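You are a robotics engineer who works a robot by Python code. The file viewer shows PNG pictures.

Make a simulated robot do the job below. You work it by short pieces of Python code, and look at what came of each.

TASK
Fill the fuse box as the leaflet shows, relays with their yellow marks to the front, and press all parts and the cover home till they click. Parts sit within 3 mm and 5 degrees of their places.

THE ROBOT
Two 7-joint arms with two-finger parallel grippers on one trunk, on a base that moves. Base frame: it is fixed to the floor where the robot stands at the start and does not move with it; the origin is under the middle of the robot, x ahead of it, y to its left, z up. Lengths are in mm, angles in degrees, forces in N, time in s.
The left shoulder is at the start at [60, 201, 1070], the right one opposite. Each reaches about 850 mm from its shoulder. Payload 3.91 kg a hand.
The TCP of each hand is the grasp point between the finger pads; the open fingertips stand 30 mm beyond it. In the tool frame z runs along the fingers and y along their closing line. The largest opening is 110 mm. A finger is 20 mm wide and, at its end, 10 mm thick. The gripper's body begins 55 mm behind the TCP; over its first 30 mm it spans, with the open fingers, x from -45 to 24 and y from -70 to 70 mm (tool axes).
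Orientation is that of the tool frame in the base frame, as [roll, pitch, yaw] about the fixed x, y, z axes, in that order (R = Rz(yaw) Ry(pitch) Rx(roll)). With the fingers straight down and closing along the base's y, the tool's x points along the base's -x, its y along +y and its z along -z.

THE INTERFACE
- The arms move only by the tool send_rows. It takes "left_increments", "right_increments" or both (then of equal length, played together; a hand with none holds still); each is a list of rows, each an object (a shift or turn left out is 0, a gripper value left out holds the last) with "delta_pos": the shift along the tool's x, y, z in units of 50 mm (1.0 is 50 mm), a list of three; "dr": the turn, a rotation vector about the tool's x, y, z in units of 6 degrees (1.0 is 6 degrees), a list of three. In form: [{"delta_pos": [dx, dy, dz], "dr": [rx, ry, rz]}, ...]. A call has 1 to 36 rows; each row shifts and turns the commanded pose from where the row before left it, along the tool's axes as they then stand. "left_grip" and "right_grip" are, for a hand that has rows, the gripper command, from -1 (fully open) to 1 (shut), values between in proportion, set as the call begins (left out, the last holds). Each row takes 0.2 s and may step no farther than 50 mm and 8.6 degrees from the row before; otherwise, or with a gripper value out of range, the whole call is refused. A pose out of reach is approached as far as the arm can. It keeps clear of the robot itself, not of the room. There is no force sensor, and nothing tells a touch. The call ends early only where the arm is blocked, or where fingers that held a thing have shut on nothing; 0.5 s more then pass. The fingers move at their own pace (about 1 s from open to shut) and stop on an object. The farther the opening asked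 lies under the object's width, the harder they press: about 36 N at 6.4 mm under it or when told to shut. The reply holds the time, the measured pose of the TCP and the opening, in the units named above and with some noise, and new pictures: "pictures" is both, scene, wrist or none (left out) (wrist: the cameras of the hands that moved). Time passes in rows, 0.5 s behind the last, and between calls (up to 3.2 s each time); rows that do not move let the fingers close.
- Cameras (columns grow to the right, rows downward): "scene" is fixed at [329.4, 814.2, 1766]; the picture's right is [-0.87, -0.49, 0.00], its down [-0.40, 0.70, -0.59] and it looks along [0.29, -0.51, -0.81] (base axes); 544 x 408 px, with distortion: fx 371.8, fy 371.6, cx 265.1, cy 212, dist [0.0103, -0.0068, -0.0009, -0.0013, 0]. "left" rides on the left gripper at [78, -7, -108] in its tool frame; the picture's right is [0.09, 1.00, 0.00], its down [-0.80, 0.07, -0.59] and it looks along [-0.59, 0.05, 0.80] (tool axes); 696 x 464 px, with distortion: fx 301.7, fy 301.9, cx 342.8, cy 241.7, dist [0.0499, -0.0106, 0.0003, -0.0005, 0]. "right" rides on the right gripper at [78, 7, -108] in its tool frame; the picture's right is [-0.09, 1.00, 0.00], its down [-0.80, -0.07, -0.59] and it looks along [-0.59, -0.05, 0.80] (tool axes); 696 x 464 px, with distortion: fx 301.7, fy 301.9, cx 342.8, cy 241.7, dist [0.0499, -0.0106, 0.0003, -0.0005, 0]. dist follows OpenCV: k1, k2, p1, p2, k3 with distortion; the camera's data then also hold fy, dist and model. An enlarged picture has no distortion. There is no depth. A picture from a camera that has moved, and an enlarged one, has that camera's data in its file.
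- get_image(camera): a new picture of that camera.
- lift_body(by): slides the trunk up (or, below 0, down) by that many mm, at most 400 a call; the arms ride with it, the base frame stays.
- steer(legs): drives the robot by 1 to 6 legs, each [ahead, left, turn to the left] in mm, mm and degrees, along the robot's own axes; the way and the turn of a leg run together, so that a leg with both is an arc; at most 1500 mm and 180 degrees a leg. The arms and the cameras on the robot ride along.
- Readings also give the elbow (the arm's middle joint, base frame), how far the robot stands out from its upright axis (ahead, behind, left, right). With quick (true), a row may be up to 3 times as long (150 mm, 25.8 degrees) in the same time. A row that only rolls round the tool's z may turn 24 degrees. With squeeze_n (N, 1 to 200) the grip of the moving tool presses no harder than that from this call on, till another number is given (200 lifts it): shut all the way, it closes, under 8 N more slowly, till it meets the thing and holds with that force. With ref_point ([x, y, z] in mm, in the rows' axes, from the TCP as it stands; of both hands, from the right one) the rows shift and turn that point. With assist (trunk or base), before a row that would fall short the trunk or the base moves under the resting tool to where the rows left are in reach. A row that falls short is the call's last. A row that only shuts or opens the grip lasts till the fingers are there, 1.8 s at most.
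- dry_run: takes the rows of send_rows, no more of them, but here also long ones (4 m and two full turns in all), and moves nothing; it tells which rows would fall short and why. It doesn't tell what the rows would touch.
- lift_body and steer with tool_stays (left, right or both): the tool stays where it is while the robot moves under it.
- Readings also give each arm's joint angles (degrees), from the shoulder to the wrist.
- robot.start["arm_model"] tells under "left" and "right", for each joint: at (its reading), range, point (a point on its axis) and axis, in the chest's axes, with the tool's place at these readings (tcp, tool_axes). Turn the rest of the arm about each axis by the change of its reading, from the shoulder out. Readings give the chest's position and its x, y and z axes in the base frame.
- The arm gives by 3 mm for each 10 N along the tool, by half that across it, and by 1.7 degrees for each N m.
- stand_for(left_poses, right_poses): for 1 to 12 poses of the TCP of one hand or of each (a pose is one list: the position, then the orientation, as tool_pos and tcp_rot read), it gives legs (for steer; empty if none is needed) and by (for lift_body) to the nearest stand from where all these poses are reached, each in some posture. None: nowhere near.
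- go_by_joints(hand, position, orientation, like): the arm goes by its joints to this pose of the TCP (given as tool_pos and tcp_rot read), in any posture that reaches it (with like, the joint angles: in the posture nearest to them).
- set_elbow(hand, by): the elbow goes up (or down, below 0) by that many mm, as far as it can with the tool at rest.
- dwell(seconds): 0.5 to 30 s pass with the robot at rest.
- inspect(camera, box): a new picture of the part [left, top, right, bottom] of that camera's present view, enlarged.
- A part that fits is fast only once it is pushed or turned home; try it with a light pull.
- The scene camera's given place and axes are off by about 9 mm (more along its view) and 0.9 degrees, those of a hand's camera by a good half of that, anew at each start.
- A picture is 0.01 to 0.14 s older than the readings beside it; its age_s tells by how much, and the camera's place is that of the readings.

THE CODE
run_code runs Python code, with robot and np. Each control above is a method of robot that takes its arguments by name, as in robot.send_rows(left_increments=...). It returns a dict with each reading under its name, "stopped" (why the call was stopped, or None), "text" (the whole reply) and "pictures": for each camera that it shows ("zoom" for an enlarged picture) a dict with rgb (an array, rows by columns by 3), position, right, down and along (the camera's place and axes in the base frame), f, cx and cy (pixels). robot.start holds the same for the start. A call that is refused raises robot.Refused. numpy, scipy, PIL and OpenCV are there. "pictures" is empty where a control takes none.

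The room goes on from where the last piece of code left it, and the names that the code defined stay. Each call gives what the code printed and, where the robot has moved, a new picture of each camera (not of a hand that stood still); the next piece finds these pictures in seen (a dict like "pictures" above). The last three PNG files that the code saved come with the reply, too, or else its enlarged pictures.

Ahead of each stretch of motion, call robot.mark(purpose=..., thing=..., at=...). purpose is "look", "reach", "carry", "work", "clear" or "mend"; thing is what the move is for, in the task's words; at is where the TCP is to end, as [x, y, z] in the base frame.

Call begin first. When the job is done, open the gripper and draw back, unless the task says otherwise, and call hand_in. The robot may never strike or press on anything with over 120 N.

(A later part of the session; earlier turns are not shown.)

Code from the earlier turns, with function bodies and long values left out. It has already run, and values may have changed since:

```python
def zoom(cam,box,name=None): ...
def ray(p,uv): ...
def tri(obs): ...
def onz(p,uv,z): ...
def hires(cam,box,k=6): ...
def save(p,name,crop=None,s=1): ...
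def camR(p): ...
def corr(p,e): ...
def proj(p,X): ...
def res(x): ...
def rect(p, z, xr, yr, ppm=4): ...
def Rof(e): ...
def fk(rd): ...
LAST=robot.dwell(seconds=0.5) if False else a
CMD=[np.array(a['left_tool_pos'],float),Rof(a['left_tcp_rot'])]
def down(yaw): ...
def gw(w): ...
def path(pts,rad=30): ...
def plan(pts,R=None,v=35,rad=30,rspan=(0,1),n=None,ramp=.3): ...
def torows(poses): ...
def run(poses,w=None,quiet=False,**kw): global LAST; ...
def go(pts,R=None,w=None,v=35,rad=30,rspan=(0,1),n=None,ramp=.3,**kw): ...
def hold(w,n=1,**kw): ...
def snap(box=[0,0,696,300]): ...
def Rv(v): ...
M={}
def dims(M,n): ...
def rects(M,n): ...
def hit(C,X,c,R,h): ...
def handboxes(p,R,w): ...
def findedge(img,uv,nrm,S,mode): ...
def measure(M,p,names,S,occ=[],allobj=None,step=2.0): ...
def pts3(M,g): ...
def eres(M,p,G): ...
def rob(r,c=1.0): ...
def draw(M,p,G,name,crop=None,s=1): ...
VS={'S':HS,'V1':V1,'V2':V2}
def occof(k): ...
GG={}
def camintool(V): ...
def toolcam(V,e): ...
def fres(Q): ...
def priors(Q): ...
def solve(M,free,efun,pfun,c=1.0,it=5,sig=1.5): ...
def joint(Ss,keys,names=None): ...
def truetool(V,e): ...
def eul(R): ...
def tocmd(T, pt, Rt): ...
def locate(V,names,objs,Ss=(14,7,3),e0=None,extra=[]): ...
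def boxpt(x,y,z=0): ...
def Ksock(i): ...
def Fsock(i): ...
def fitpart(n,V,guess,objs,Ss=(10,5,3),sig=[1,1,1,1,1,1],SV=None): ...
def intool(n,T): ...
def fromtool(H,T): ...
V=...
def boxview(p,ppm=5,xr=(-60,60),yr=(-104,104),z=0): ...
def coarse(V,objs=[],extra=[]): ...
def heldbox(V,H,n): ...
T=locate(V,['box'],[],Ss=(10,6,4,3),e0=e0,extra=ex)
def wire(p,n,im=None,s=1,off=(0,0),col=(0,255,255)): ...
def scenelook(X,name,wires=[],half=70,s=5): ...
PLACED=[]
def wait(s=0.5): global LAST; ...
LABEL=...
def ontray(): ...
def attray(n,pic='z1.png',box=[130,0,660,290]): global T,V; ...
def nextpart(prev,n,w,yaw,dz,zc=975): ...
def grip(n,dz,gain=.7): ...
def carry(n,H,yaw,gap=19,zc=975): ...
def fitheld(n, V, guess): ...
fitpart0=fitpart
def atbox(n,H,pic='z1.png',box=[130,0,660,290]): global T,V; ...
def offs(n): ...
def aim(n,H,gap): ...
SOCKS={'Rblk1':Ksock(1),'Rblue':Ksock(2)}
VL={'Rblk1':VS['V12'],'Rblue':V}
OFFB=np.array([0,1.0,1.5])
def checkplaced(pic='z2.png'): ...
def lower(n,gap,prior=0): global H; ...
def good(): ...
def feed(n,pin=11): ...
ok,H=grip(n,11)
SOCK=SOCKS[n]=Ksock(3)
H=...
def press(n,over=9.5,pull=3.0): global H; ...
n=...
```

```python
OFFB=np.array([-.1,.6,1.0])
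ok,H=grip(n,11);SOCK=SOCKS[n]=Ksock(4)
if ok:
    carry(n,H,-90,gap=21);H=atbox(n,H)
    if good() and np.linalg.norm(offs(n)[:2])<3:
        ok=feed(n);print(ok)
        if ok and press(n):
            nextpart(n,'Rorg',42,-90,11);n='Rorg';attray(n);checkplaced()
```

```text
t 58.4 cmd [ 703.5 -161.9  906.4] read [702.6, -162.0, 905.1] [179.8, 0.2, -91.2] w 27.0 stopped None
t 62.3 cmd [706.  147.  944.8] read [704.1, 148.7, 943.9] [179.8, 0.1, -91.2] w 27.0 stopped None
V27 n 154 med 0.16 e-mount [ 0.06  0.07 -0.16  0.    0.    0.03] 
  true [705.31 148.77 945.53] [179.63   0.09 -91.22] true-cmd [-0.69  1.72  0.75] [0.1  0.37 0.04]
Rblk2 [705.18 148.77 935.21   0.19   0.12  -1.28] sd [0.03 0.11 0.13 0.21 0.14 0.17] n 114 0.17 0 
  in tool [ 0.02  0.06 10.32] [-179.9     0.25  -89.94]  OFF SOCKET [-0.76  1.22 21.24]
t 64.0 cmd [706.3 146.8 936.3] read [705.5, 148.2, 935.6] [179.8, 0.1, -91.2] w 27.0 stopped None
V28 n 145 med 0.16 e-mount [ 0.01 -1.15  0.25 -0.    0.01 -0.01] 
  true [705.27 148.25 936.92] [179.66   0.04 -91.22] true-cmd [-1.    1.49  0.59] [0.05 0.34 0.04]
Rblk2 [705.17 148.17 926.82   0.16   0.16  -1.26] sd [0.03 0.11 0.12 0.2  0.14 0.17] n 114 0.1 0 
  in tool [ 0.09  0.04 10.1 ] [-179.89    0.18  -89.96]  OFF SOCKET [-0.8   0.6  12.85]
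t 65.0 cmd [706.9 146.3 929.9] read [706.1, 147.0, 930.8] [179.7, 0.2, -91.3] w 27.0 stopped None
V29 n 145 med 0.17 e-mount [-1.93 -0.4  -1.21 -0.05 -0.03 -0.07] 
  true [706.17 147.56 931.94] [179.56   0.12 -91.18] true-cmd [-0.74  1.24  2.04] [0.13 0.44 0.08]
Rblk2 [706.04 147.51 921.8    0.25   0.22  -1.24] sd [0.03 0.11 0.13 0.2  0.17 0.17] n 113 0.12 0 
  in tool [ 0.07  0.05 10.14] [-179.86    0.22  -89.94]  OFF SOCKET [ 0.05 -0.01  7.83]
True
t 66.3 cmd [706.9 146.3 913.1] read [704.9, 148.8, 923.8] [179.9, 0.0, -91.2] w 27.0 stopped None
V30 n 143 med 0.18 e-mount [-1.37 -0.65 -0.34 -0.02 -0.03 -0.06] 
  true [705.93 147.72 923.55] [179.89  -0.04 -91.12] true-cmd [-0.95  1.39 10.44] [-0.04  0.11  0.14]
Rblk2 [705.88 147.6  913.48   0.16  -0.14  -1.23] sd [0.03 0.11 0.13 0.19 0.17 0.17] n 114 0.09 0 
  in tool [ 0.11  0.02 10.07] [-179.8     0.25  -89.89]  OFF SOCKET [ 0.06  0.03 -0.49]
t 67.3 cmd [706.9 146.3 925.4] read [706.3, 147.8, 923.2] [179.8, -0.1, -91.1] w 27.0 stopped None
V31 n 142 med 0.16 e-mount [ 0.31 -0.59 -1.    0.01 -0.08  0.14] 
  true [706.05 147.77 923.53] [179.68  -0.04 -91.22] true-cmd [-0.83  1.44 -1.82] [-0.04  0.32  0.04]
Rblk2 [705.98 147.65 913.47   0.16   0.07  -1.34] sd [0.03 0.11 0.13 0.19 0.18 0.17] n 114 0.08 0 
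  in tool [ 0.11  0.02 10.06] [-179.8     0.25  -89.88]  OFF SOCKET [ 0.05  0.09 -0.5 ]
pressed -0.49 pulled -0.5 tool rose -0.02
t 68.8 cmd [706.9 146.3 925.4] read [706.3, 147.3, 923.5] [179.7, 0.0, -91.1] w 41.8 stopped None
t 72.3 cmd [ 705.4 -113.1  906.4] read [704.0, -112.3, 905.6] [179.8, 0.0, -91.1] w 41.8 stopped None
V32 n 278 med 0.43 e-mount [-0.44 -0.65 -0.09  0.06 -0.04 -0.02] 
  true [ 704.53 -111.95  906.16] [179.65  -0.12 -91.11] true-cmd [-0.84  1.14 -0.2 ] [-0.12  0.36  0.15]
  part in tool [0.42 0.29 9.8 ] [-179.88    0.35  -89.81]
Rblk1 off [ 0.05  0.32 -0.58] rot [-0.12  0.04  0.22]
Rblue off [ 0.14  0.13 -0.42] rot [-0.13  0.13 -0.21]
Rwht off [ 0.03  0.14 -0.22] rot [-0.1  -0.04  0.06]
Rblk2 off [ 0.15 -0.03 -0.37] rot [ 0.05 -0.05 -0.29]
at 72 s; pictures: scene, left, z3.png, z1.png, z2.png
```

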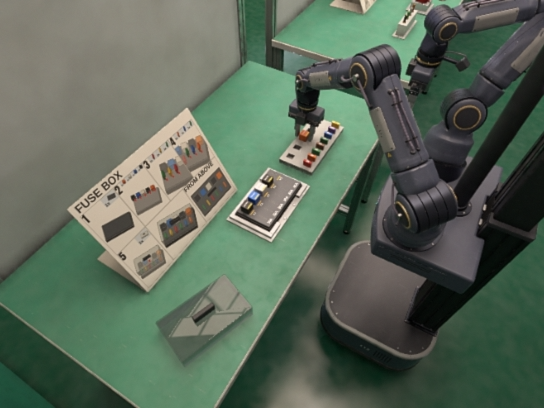

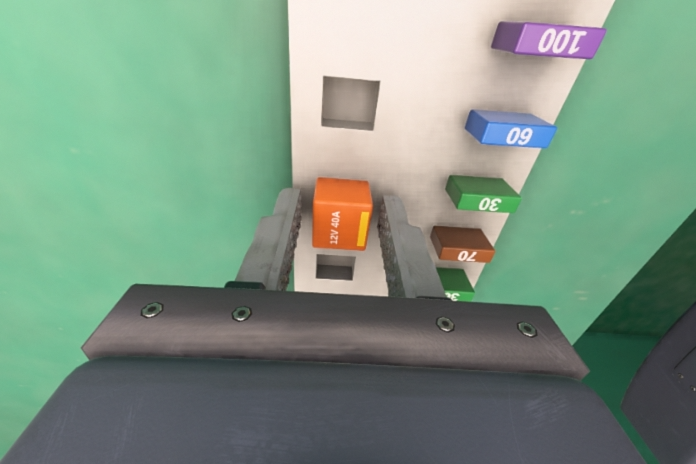

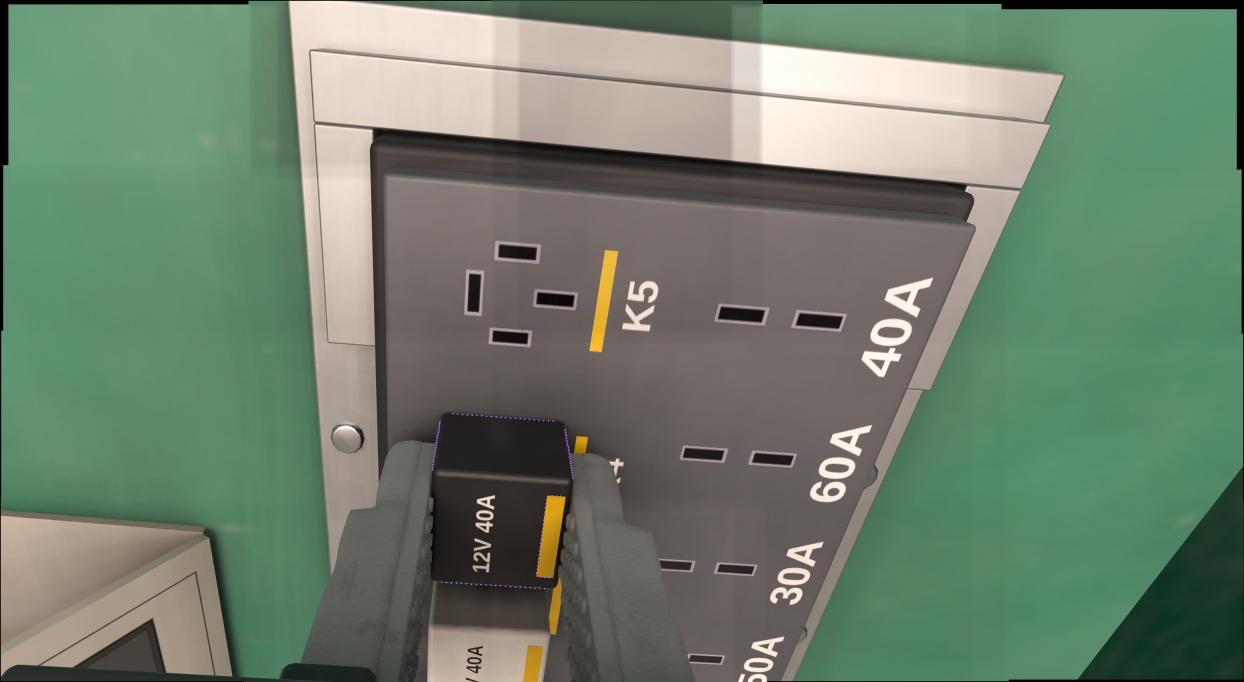

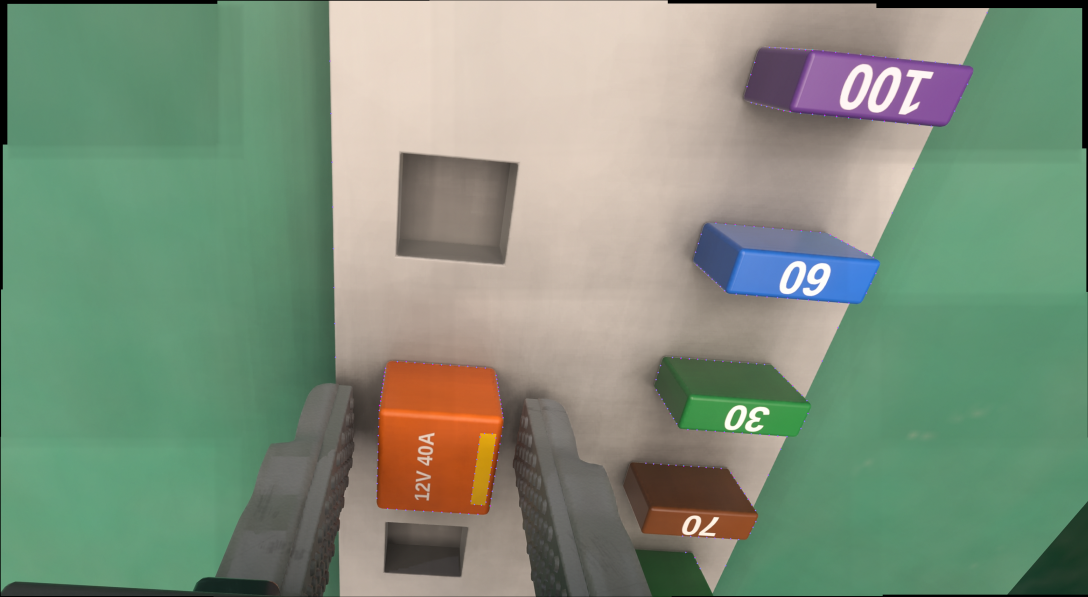

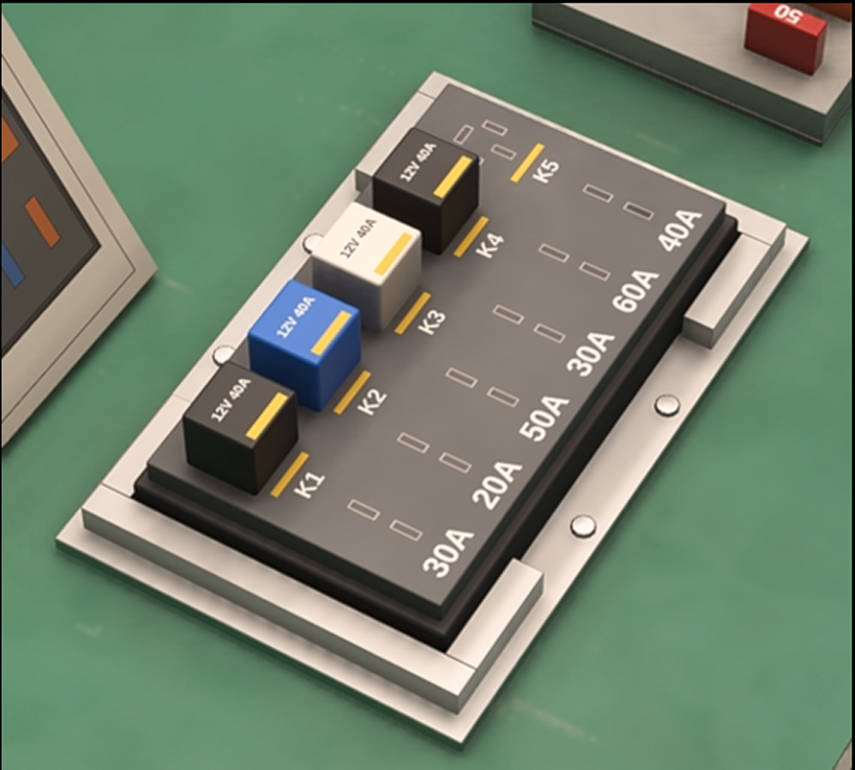

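```python
OFFB=np.array([-.6,1.1,1.0])
ok,H=grip(n,11);SOCK=SOCKS[n]=Ksock(5)
if ok:
    carry(n,H,-90,gap=21,zc=972);H=atbox(n,H)
    if good() and np.linalg.norm(offs(n)[:2])<3:
        ok=feed(n);print(ok)
        if ok: print(press(n))
```

```text
t 73.3 cmd [ 705.4 -113.1  906.4] read [704.0, -112.4, 906.0] [179.6, 0.1, -91.1] w 26.9 stopped None
t 76.3 cmd [705.6 106.6 944.3] read [703.5, 106.8, 944.5] [179.8, 0.0, -91.1] w 26.9 stopped None
V33 n 48 med 0.13 e-mount [ 0.55  0.39  0.34 -0.02 -0.02  0.06] 
  true [703.29 107.73 945.21] [179.67   0.01 -91.24] true-cmd [-2.33  1.18  0.95] [0.01 0.33 0.02]
Rorg [703.19 106.67 935.44   0.09  -0.05  -1.49] sd [0.03 0.11 0.13 0.22 0.15 0.16] n 114 0.18 0 
  in tool [1.06 0.02 9.77] [-179.92    0.38  -89.75]  OFF SOCKET [-1.81 -0.94 21.47]
t 77.7 cmd [706.  107.5 935.7] read [705.5, 107.6, 935.8] [179.8, 0.0, -91.1] w 26.9 stopped None
V34 n 42 med 0.13 e-mount [ 0.71 -0.3   0.49  0.01  0.    0.02] 
  true [704.68 108.42 936.55] [179.77  -0.   -91.12] true-cmd [-1.27  0.87  0.8 ] [0.   0.23 0.14]
Rorg [704.61 107.36 926.8    0.01  -0.15  -1.37] sd [0.03 0.11 0.12 0.21 0.15 0.16] n 114 0.16 0 
  in tool [1.06 0.02 9.75] [-179.98    0.38  -89.75]  OFF SOCKET [-0.34 -0.29 12.83]
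t 78.7 cmd [706.1 107.8 929.4] read [704.8, 108.7, 930.4] [179.9, 0.0, -91.1] w 26.9 stopped None
V35 n 41 med 0.09 e-mount [ 0.49  0.09  0.32  0.01 -0.    0.01] 
  true [705.09 108.54 931.81] [179.75  -0.01 -91.16] true-cmd [-1.06  0.75  2.43] [-0.01  0.25  0.1 ]
Rorg [705.01 107.47 922.07  -0.03  -0.1   -1.39] sd [0.03 0.11 0.12 0.21 0.14 0.16] n 114 0.18 0 
  in tool [1.06 0.01 9.74] [179.98   0.35 -89.77]  OFF SOCKET [ 0.04 -0.2   8.1 ]
True
t 80.0 cmd [706.1 107.9 912.7] read [705.1, 107.7, 923.3] [179.9, 0.1, -91.2] w 26.9 stopped None
V36 n 37 med 0.17 e-mount [ 0.3  -0.42  0.05  0.01 -0.    0.  ] 
  true [705.16 108.36 923.88] [179.89  -0.03 -91.21] true-cmd [-0.97  0.47 11.18] [-0.02  0.11  0.05]
Rorg [705.13 107.27 914.17   0.09  -0.1   -1.43] sd [0.03 0.11 0.12 0.22 0.15 0.16] n 114 0.19 0 
  in tool [ 1.08 -0.01  9.71] [-179.88    0.21  -89.78]  OFF SOCKET [ 0.15 -0.34  0.2 ]
t 81.1 cmd [706.1 107.9 925.7] read [703.8, 108.1, 923.2] [179.8, -0.1, -91.3] w 26.9 stopped None
V37 n 36 med 0.27 e-mount [-1.07 -0.68 -0.18 -0.   -0.02 -0.05] 
  true [705.39 108.08 924.2 ] [179.7   -0.21 -91.28] true-cmd [-0.74  0.19 -1.48] [-0.2   0.3  -0.02]
Rorg [705.33 106.98 914.47  -0.11   0.09  -1.49] sd [0.03 0.11 0.12 0.21 0.15 0.16] n 114 0.2 0 
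  in tool [ 1.07 -0.02  9.73] [-179.9     0.2   -89.79]  OFF SOCKET [ 0.26 -0.73  0.51]
pressed 0.2 pulled 0.51 tool rose 0.32
True
at 81 s; pictures: scene, left, z1.png, z3.png
```

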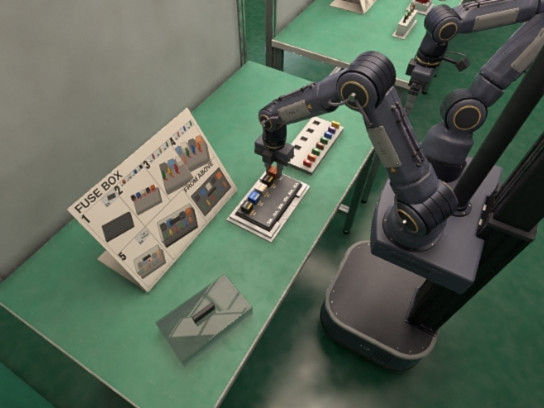

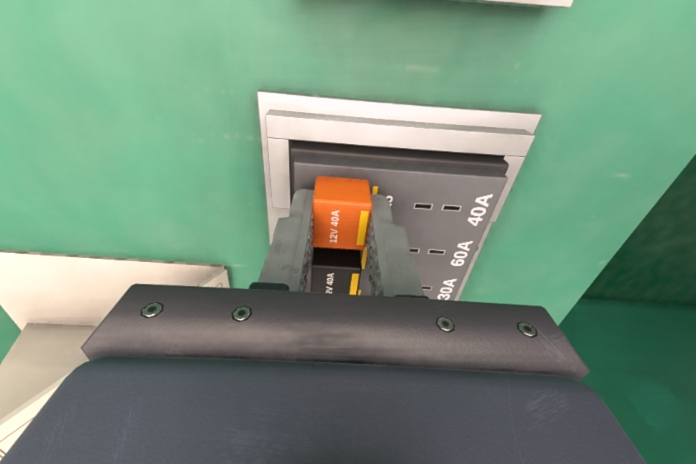

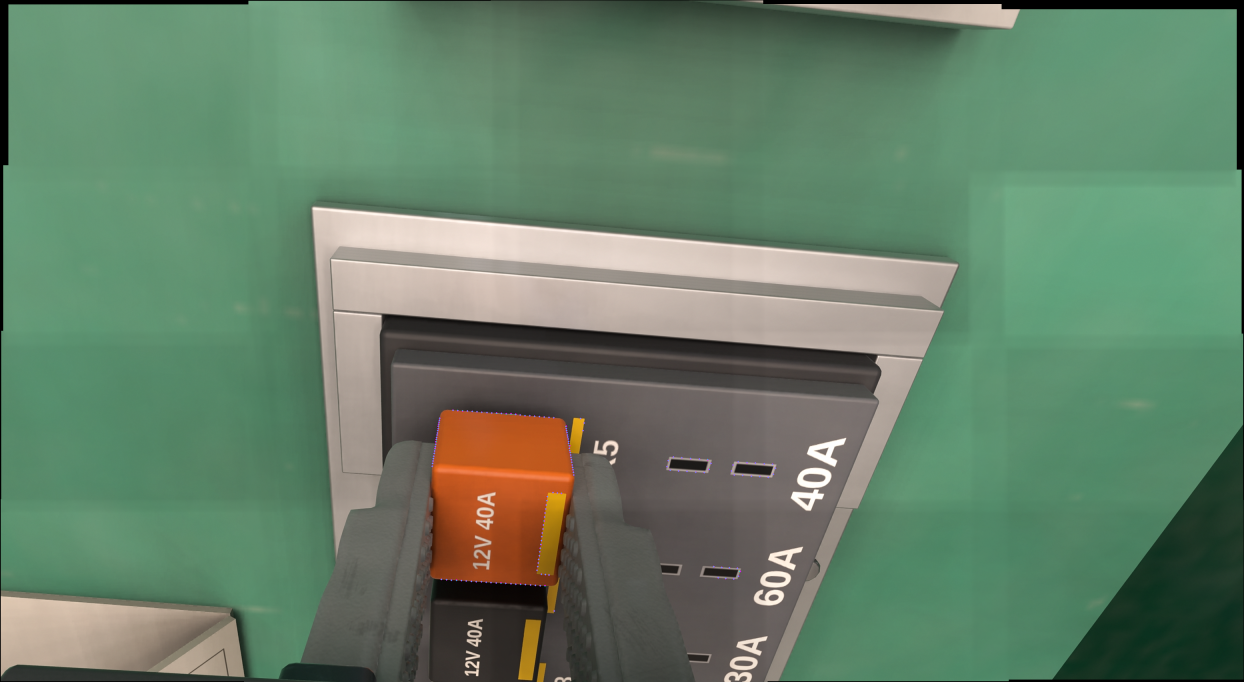

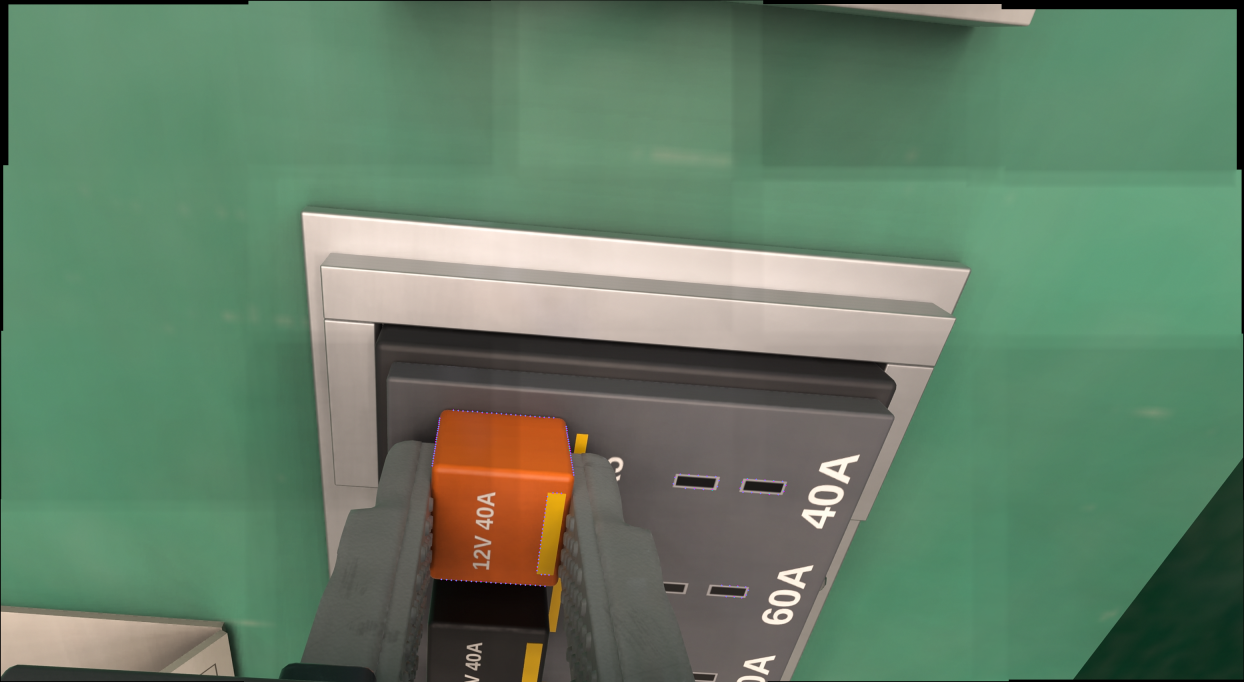

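```python
def checkplaced(pic='z2.png'):
    SV=hires('scene',[220,160,315,245]);Tn=(np.array(LAST['left_tool_pos']),Rof(LAST['left_tcp_rot']))
    occ=handboxes(*Tn,LAST['left_width']);ps=corr(SV,M['eS']);b0=M['box'].copy();Q_=dict(M)
    for S_ in(3,2.5):
        Gb=measure(Q_,ps,['box'],S_,occ,allobj=PLACED,step=1)
        solve(Q_,{'box':[0,1,5]},lambda Q:eres(Q,ps,Gb),lambda Q:(Q['box']-b0),c=.7,it=2)
    print('box moved',(Q_['box']-b0).round(2))
    D=Rv(b0[3:])@Rv(Q_['box'][3:]).T;ps['position']=b0[:3]+D@(ps['position']-Q_['box'][:3])
    for a_ in('right','down','along'):ps[a_]=D@ps[a_]
    for m in PLACED:
        Vm=VL[m];p=corr(Vm,M['e'+Vm['k']]);g0=M[m].copy();g0[3:5]=0
        for S_ in(6,4):
            G=measure(M,p,[m],S_,handboxes(*Vm['T'],Vm['rd']['left_width']),allobj=[],step=1);G2=measure(M,ps,[m],2.5,occ,allobj=PLACED,step=1)
            solve(M,{m:None},lambda Q:np.r_[eres(Q,p,G)*.4,eres(Q,ps,G2)],lambda Q:(Q[m]-g0)/[2,2,2,.3,.3,1],c=.7,it=2)
        print(m,'off',(M[m][:3]-[0,0,dims(M,m)[2]]-SOCKS[m]).round(2),'rot',(M[m][3:]-M['box'][3:]).round(2))
    save(SV,pic,s=1.5);return Q_['box']
OFFT=np.array([-1.1,.5,.5])
nextpart('Rorg','F30a',40,-90,14.8);n='F30a';attray(n);checkplaced()
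```

```text
t 82.2 cmd [706.1 107.9 925.7] read [704.3, 107.7, 925.3] [179.8, -0.1, -91.3] w 39.8 stopped None
t 85.0 cmd [636.3 -63.3 905.7] read [634.1, -65.4, 905.2] [179.8, -0.1, -91.3] w 39.8 stopped None
V38 n 188 med 0.44 e-mount [-0.39  0.01 -1.03  0.07 -0.09  0.  ] 
  true [634.83 -63.92 906.89] [179.74  -0.2  -91.24] true-cmd [-1.5  -0.63  1.14] [-0.2   0.27  0.02]
  part in tool [-1.19 -0.45 15.44] [-179.8     0.26  -90.04]
box moved [-0.36  0.6   0.    0.    0.    0.01]
Rblk1 off [ 0.09  0.2  -0.37] rot [-0.07  0.    0.09]
Rblue off [ 0.15  0.02 -0.27] rot [-0.09  0.13 -0.22]
Rwht off [ 0.02  0.04 -0.09] rot [-0.06  0.03  0.15]
Rblk2 off [ 0.1  -0.02 -0.43] rot [ 0.08  0.01 -0.16]
Rorg off [ 0.18 -0.13 -0.4 ] rot [-0.2   0.1  -0.06]
at 85 s; pictures: scene, left, z1.png, z2.png
```

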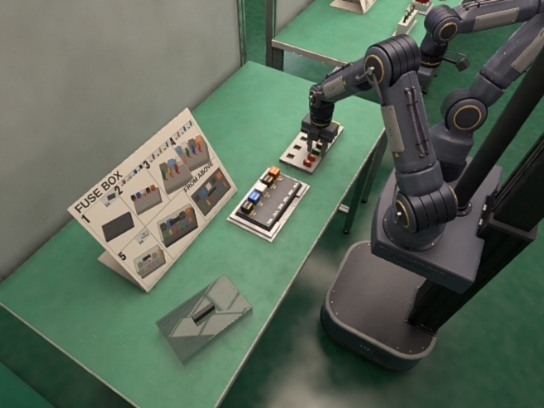

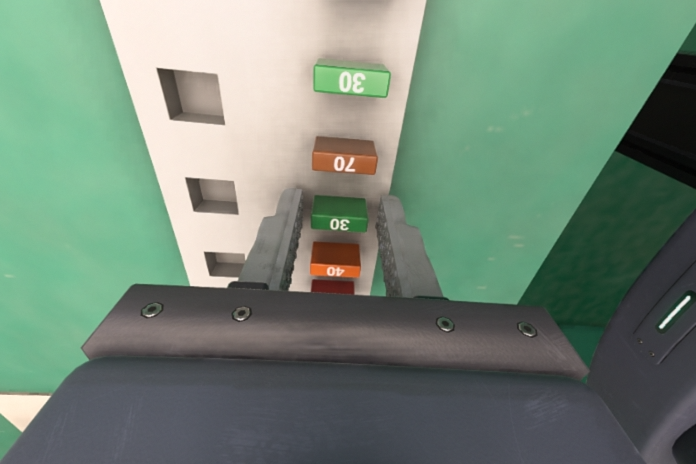

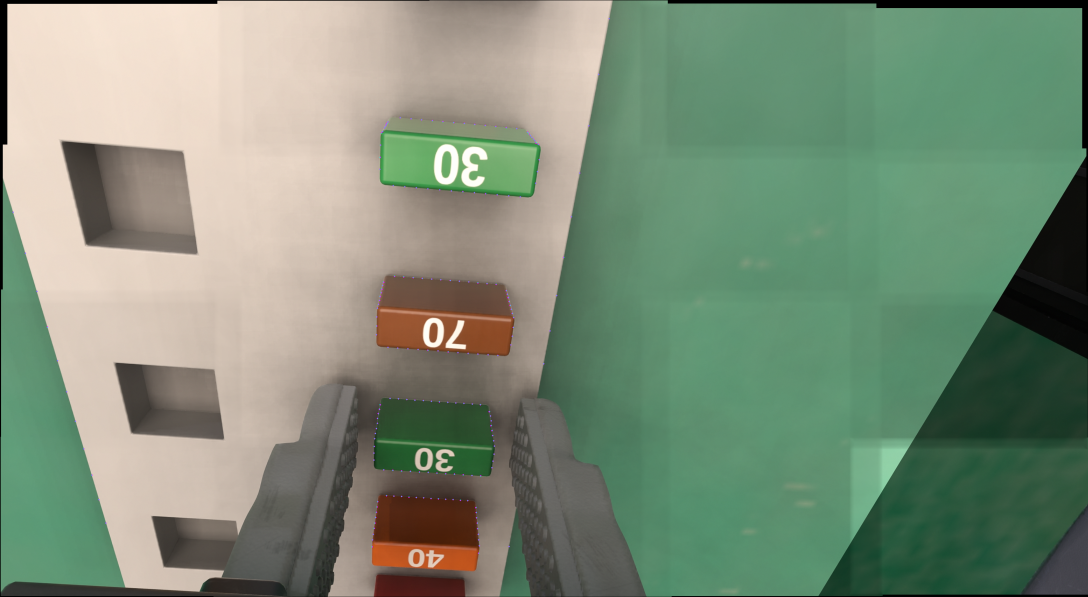

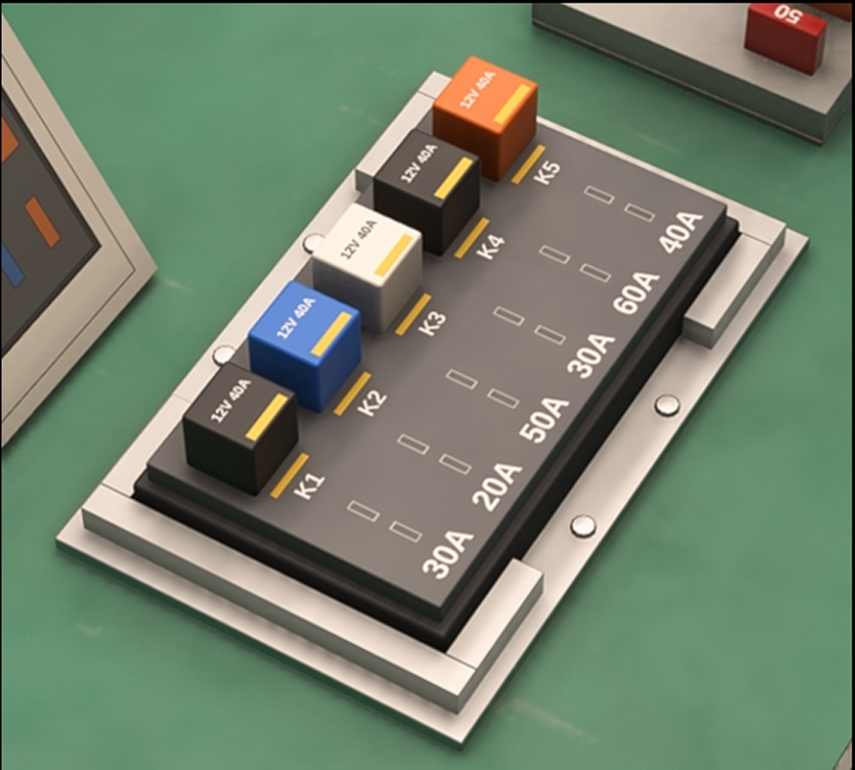

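```python
def grip(n,dz,gain=.7):
    global V,T
    d=M[n][:3]+[0,0,dz]-T[0];d[2]=d[2] if abs(d[2])>1.6 else 0
    if np.linalg.norm(d)>.7: run([(CMD[0]+gain*d,CMD[1])]*3,0)
    else: hold(0)
    wd=dims(M,n)[0];ok=wd-3.8<LAST['left_width']<wd
    V=snap([130,0,660,290]);T=locate(V,[m for m in ontray() if m!=n]+['tray'],ontray(),Ss=(30,16,8,4,3))
    fitpart0(n,V,M[n],ontray(),Ss=(16,8,4,3),sig=[1,1,.15,1,1,1]);H=intool(n,T);print('  held',H[0].round(2),eul(H[1]))
    return ok,H
OFFB=np.array([0,.5,1.0])
ok,H=grip(n,14.8);SOCK=SOCKS[n]=Fsock(1)
if ok:
    carry(n,H,-90,gap=23,zc=972);H=atbox(n,H)
    SV=scenelook(M[n][:3]-[0,0,20],'z2.png',[n],s=5)
```

```text
t 86.2 cmd [636.6 -62.5 905.7] read [635.7, -62.3, 906.7] [179.7, -0.1, -91.3] w 27.8 stopped None
V39 n 148 med 0.36 e-mount [-1.25 -0.07  0.33  0.03 -0.04 -0.05] 
  true [636.   -62.16 907.2 ] [179.65  -0.17 -91.28] true-cmd [-0.61  0.34  1.45] [-0.16  0.36 -0.02]
F30a [635.23 -62.78 891.44   0.4    0.04  -1.32] sd [1.   0.11 0.15 0.18 0.82 0.49] n 47 0.07 0 
  held [ 0.6   0.66 15.76] [-179.43    0.31  -89.95]
t 90.6 cmd [654.2 268.9 946.8] read [652.1, 268.0, 946.0] [180.0, 0.0, -91.3] w 27.8 stopped None
V40 n 138 med 0.2 e-mount [-0.1   0.04  0.05  0.03  0.   -0.07] 
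  true [653.28 268.12 946.95] [179.99  -0.09 -91.17] true-cmd [-0.92 -0.77  0.14] [-0.09  0.01  0.09]
F30a [652.6  267.45 931.29   0.35  -0.35  -1.26] sd [1.5  0.72 1.03 0.56 0.82 0.5 ] n 47 0.09 0 
  in tool [ 0.65  0.66 15.66] [-179.55    0.36  -89.91]  OFF SOCKET [-0.79 -1.22 22.24]
at 91 s; pictures: scene, left, z1.png, z2.png
```

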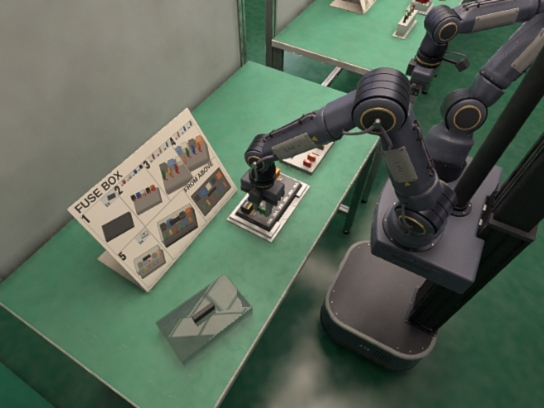

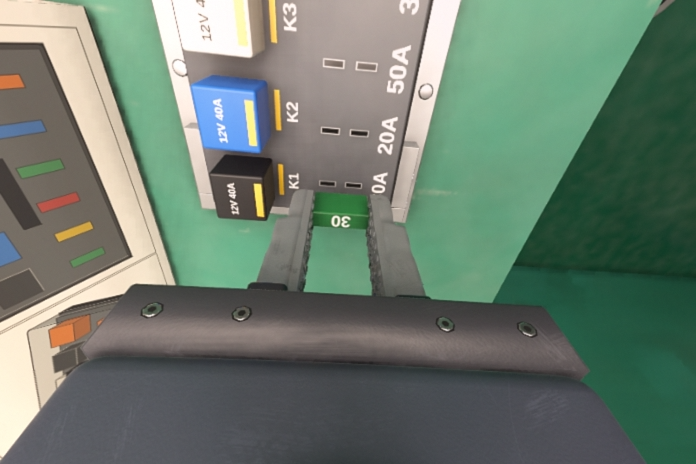

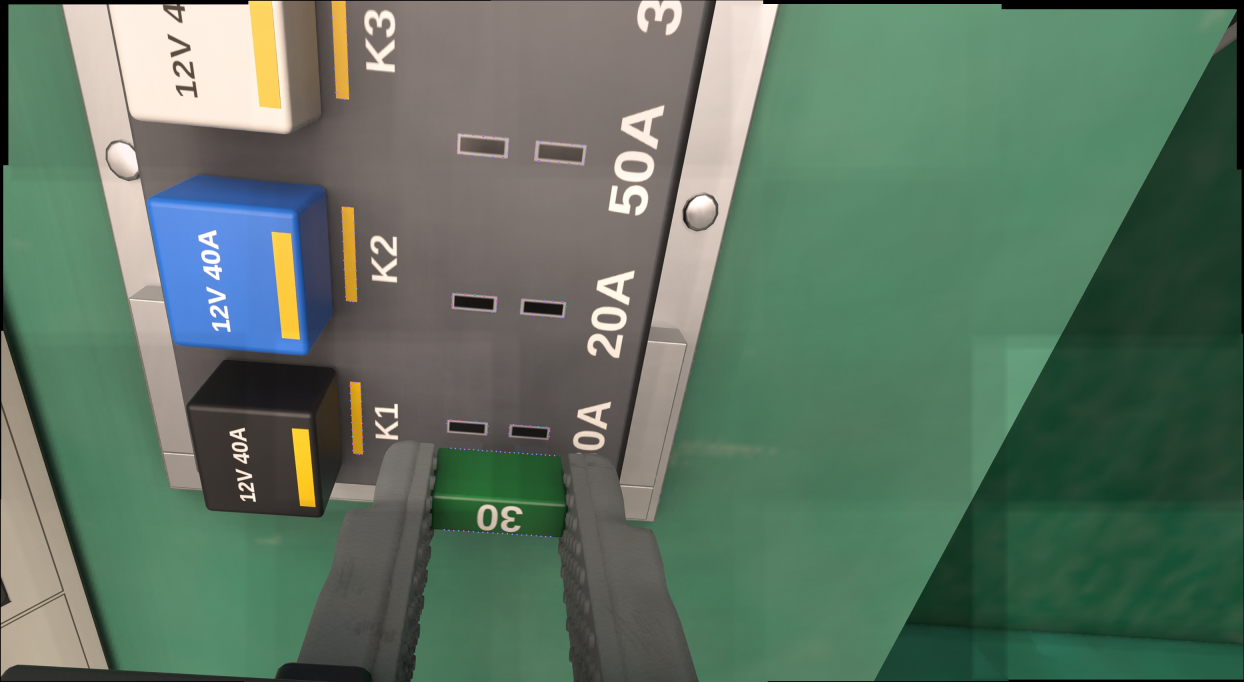

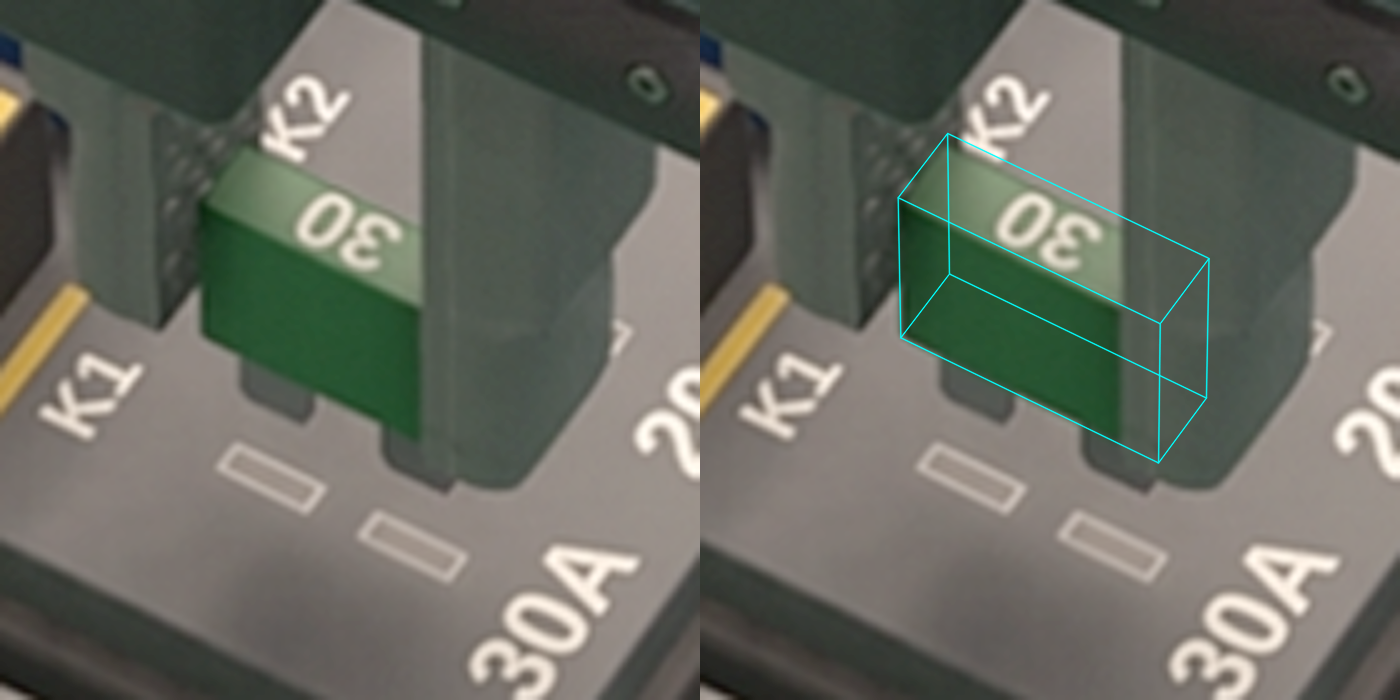

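```python
def sceneatbox(occ,objs):
    SV=hires('scene',[226,168,312,234]);ps=corr(SV,M['eS']);b0=M['box'].copy();Q_=dict(M)
    for S_ in(3,2.5):
        Gb=measure(Q_,ps,['box'],S_,occ,allobj=objs,step=1)
        solve(Q_,{'box':[0,1]},lambda Q:eres(Q,ps,Gb),lambda Q:(Q['box']-b0),c=.5,it=2)
    ps['position']=ps['position']+b0[:3]-Q_['box'][:3];return ps
def fitheld(n,V,guess):
    T=V['T'];M[n]=guess.copy();h=intool(n,T);h[0][1]=0;guess=fromtool(h,T);M[n]=guess.copy()
    p=corr(V,M['e'+V['k']]);occ=handboxes(*T,V['rd']['left_width']);ps=sceneatbox(occ,PLACED+[n])
    for S_ in(16,8,4,3):
        G=measure(M,p,[n],S_,occ,allobj=PLACED,step=1);G2=measure(M,ps,[n],3,occ,allobj=PLACED,step=1) if S_<10 else []
        sd=solve(M,{n:None},lambda Q:np.r_[eres(Q,p,G),eres(Q,ps,G2)],lambda Q:(Q[n]-guess)/[.05,.5,.5,.7,.05,.3],c=max(.7,S_/4),it=2)
    e=eres(M,p,G);e2=eres(M,ps,G2)
    print(n,M[n].round(2),'n',len(e),np.median(abs(e)).round(2),len(e2),np.median(abs(e2)).round(2) if len(e2) else '')
    return G,G2
H=atbox(n,H)
lower(n,15,prior=.6)
SV=scenelook(M[n][:3]-[0,0,20],'z2.png',[n],s=5)
```

```text
V41 n 138 med 0.21 e-mount [-0.1   0.04  0.05  0.03  0.   -0.07] 
  true [653.28 268.12 946.95] [179.99  -0.09 -91.17] true-cmd [-0.92 -0.77  0.14] [-0.09  0.01  0.09]
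F30a [653.26 267.55 931.15   0.24  -0.35  -1.27] n 48 0.07 19 0.05
  in tool [ 0.55  0.   15.8 ] [-179.66    0.36  -89.91]  OFF SOCKET [-0.13 -1.17 22.1 ]
t 91.9 cmd [653.7 269.3 939.2] read [652.9, 270.0, 939.7] [180.0, 0.0, -91.4] w 27.8 stopped None
V42 n 134 med 0.22 e-mount [-0.73 -0.44 -1.1   0.06 -0.03 -0.07] 
  true [653.4  269.63 940.65] [179.91  -0.13 -91.23] true-cmd [-0.33  0.35  1.45] [-0.13  0.1   0.03]
F30a [653.36 268.92 925.03   0.29  -0.27  -1.33] n 48 0.07 19 0.1
  in tool [ 0.67 -0.   15.63] [-179.58    0.36  -89.9 ]  OFF SOCKET [-0.06  0.22 15.97]
at 92 s; pictures: scene, left, z1.png, z2.png
```

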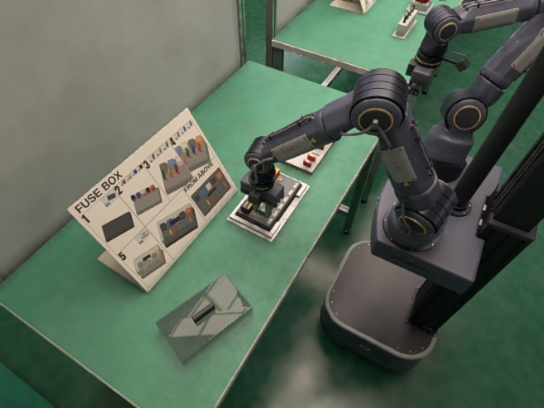

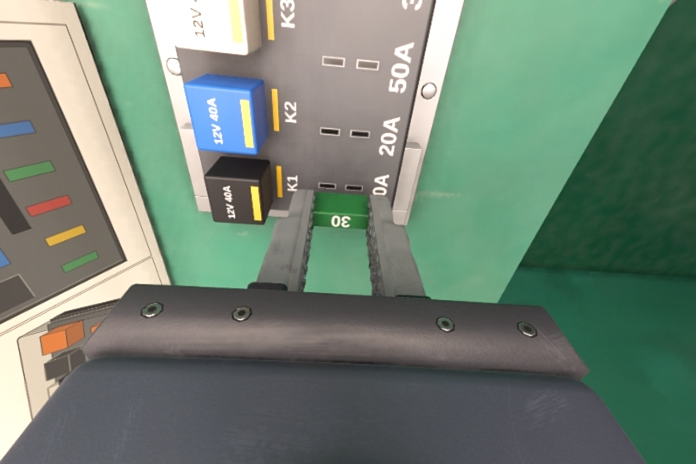

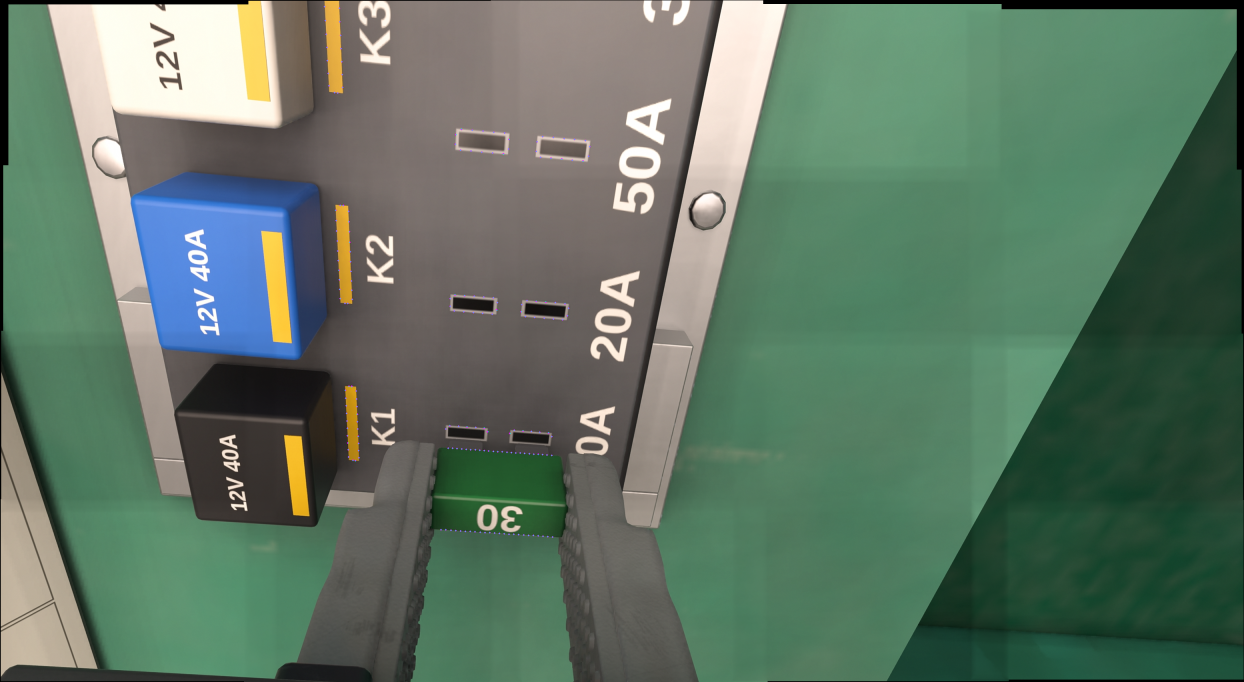

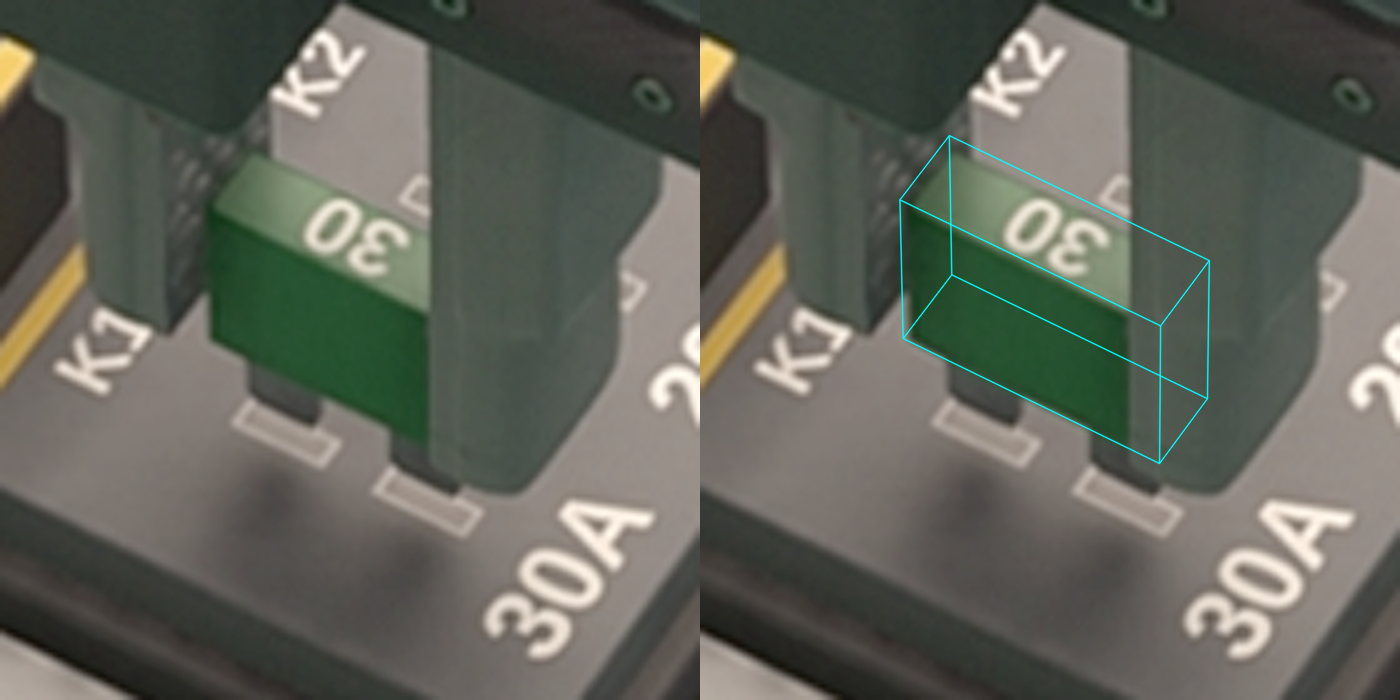

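```python
lower(n,7,prior=0)
if offs(n)[2]<9.7: print(press(n))
SV=scenelook(M[n][:3]-[0,0,15],'z2.png',[n],s=4)
```

```text
t 93.4 cmd [653.8 269.  930.2] read [652.3, 269.1, 932.3] [-179.8, -0.1, -91.3] w 27.8 stopped None
V43 n 116 med 0.19 e-mount [-0.63  0.25 -1.01  0.02 -0.02 -0.05] 
  true [653.12 269.3  932.03] [-179.89   -0.09  -91.29] true-cmd [-0.64  0.28  1.8 ] [-0.09 -0.11 -0.03]
F30a [653.14 268.93 916.17  -2.69  -0.47  -1.42] n 42 0.37 19 0.78
  in tool [ 0.34  0.01 15.86] [177.41   0.39 -89.88]  OFF SOCKET [-0.22 -0.93  7.14]
t 94.8 cmd [653.9 269.5 913.9] read [653.3, 269.6, 922.5] [-179.8, -0.1, -91.2] w 27.8 stopped None
V44 n 108 med 0.18 e-mount [-0.72 -1.06 -0.44  0.02 -0.06  0.01] 
  true [653.24 269.38 924.33] [-179.79   -0.2   -91.28] true-cmd [-0.64 -0.11 10.42] [-0.2  -0.21 -0.02]
F30a [653.29 269.89 908.27  -2.7   -0.57  -1.49] n 48 0.15 19 0.23
  in tool [-0.57  0.02 16.07] [177.51   0.39 -89.8 ]  OFF SOCKET [-0.03  0.03 -0.76]
t 95.9 cmd [653.9 269.5 926.1] read [652.7, 269.0, 922.7] [180.0, -0.2, -91.3] w 27.8 stopped None
V45 n 108 med 0.2 e-mount [-0.25 -0.75  0.33  0.04 -0.04  0.  ] 
  true [653.5  269.47 924.5 ] [179.89  -0.3  -91.2 ] true-cmd [-0.38 -0.02 -1.64] [-0.3   0.12  0.06]
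F30a [653.48 269.94 908.47  -2.77  -0.25  -1.39] n 48 0.06 19 0.13
  in tool [-0.55 -0.   16.02] [177.53   0.39 -89.82]  OFF SOCKET [ 0.03  0.05 -0.55]
pressed -0.76 pulled -0.55 tool rose 0.16
True
at 96 s; pictures: scene, left, z1.png, z3.png, z2.png
```

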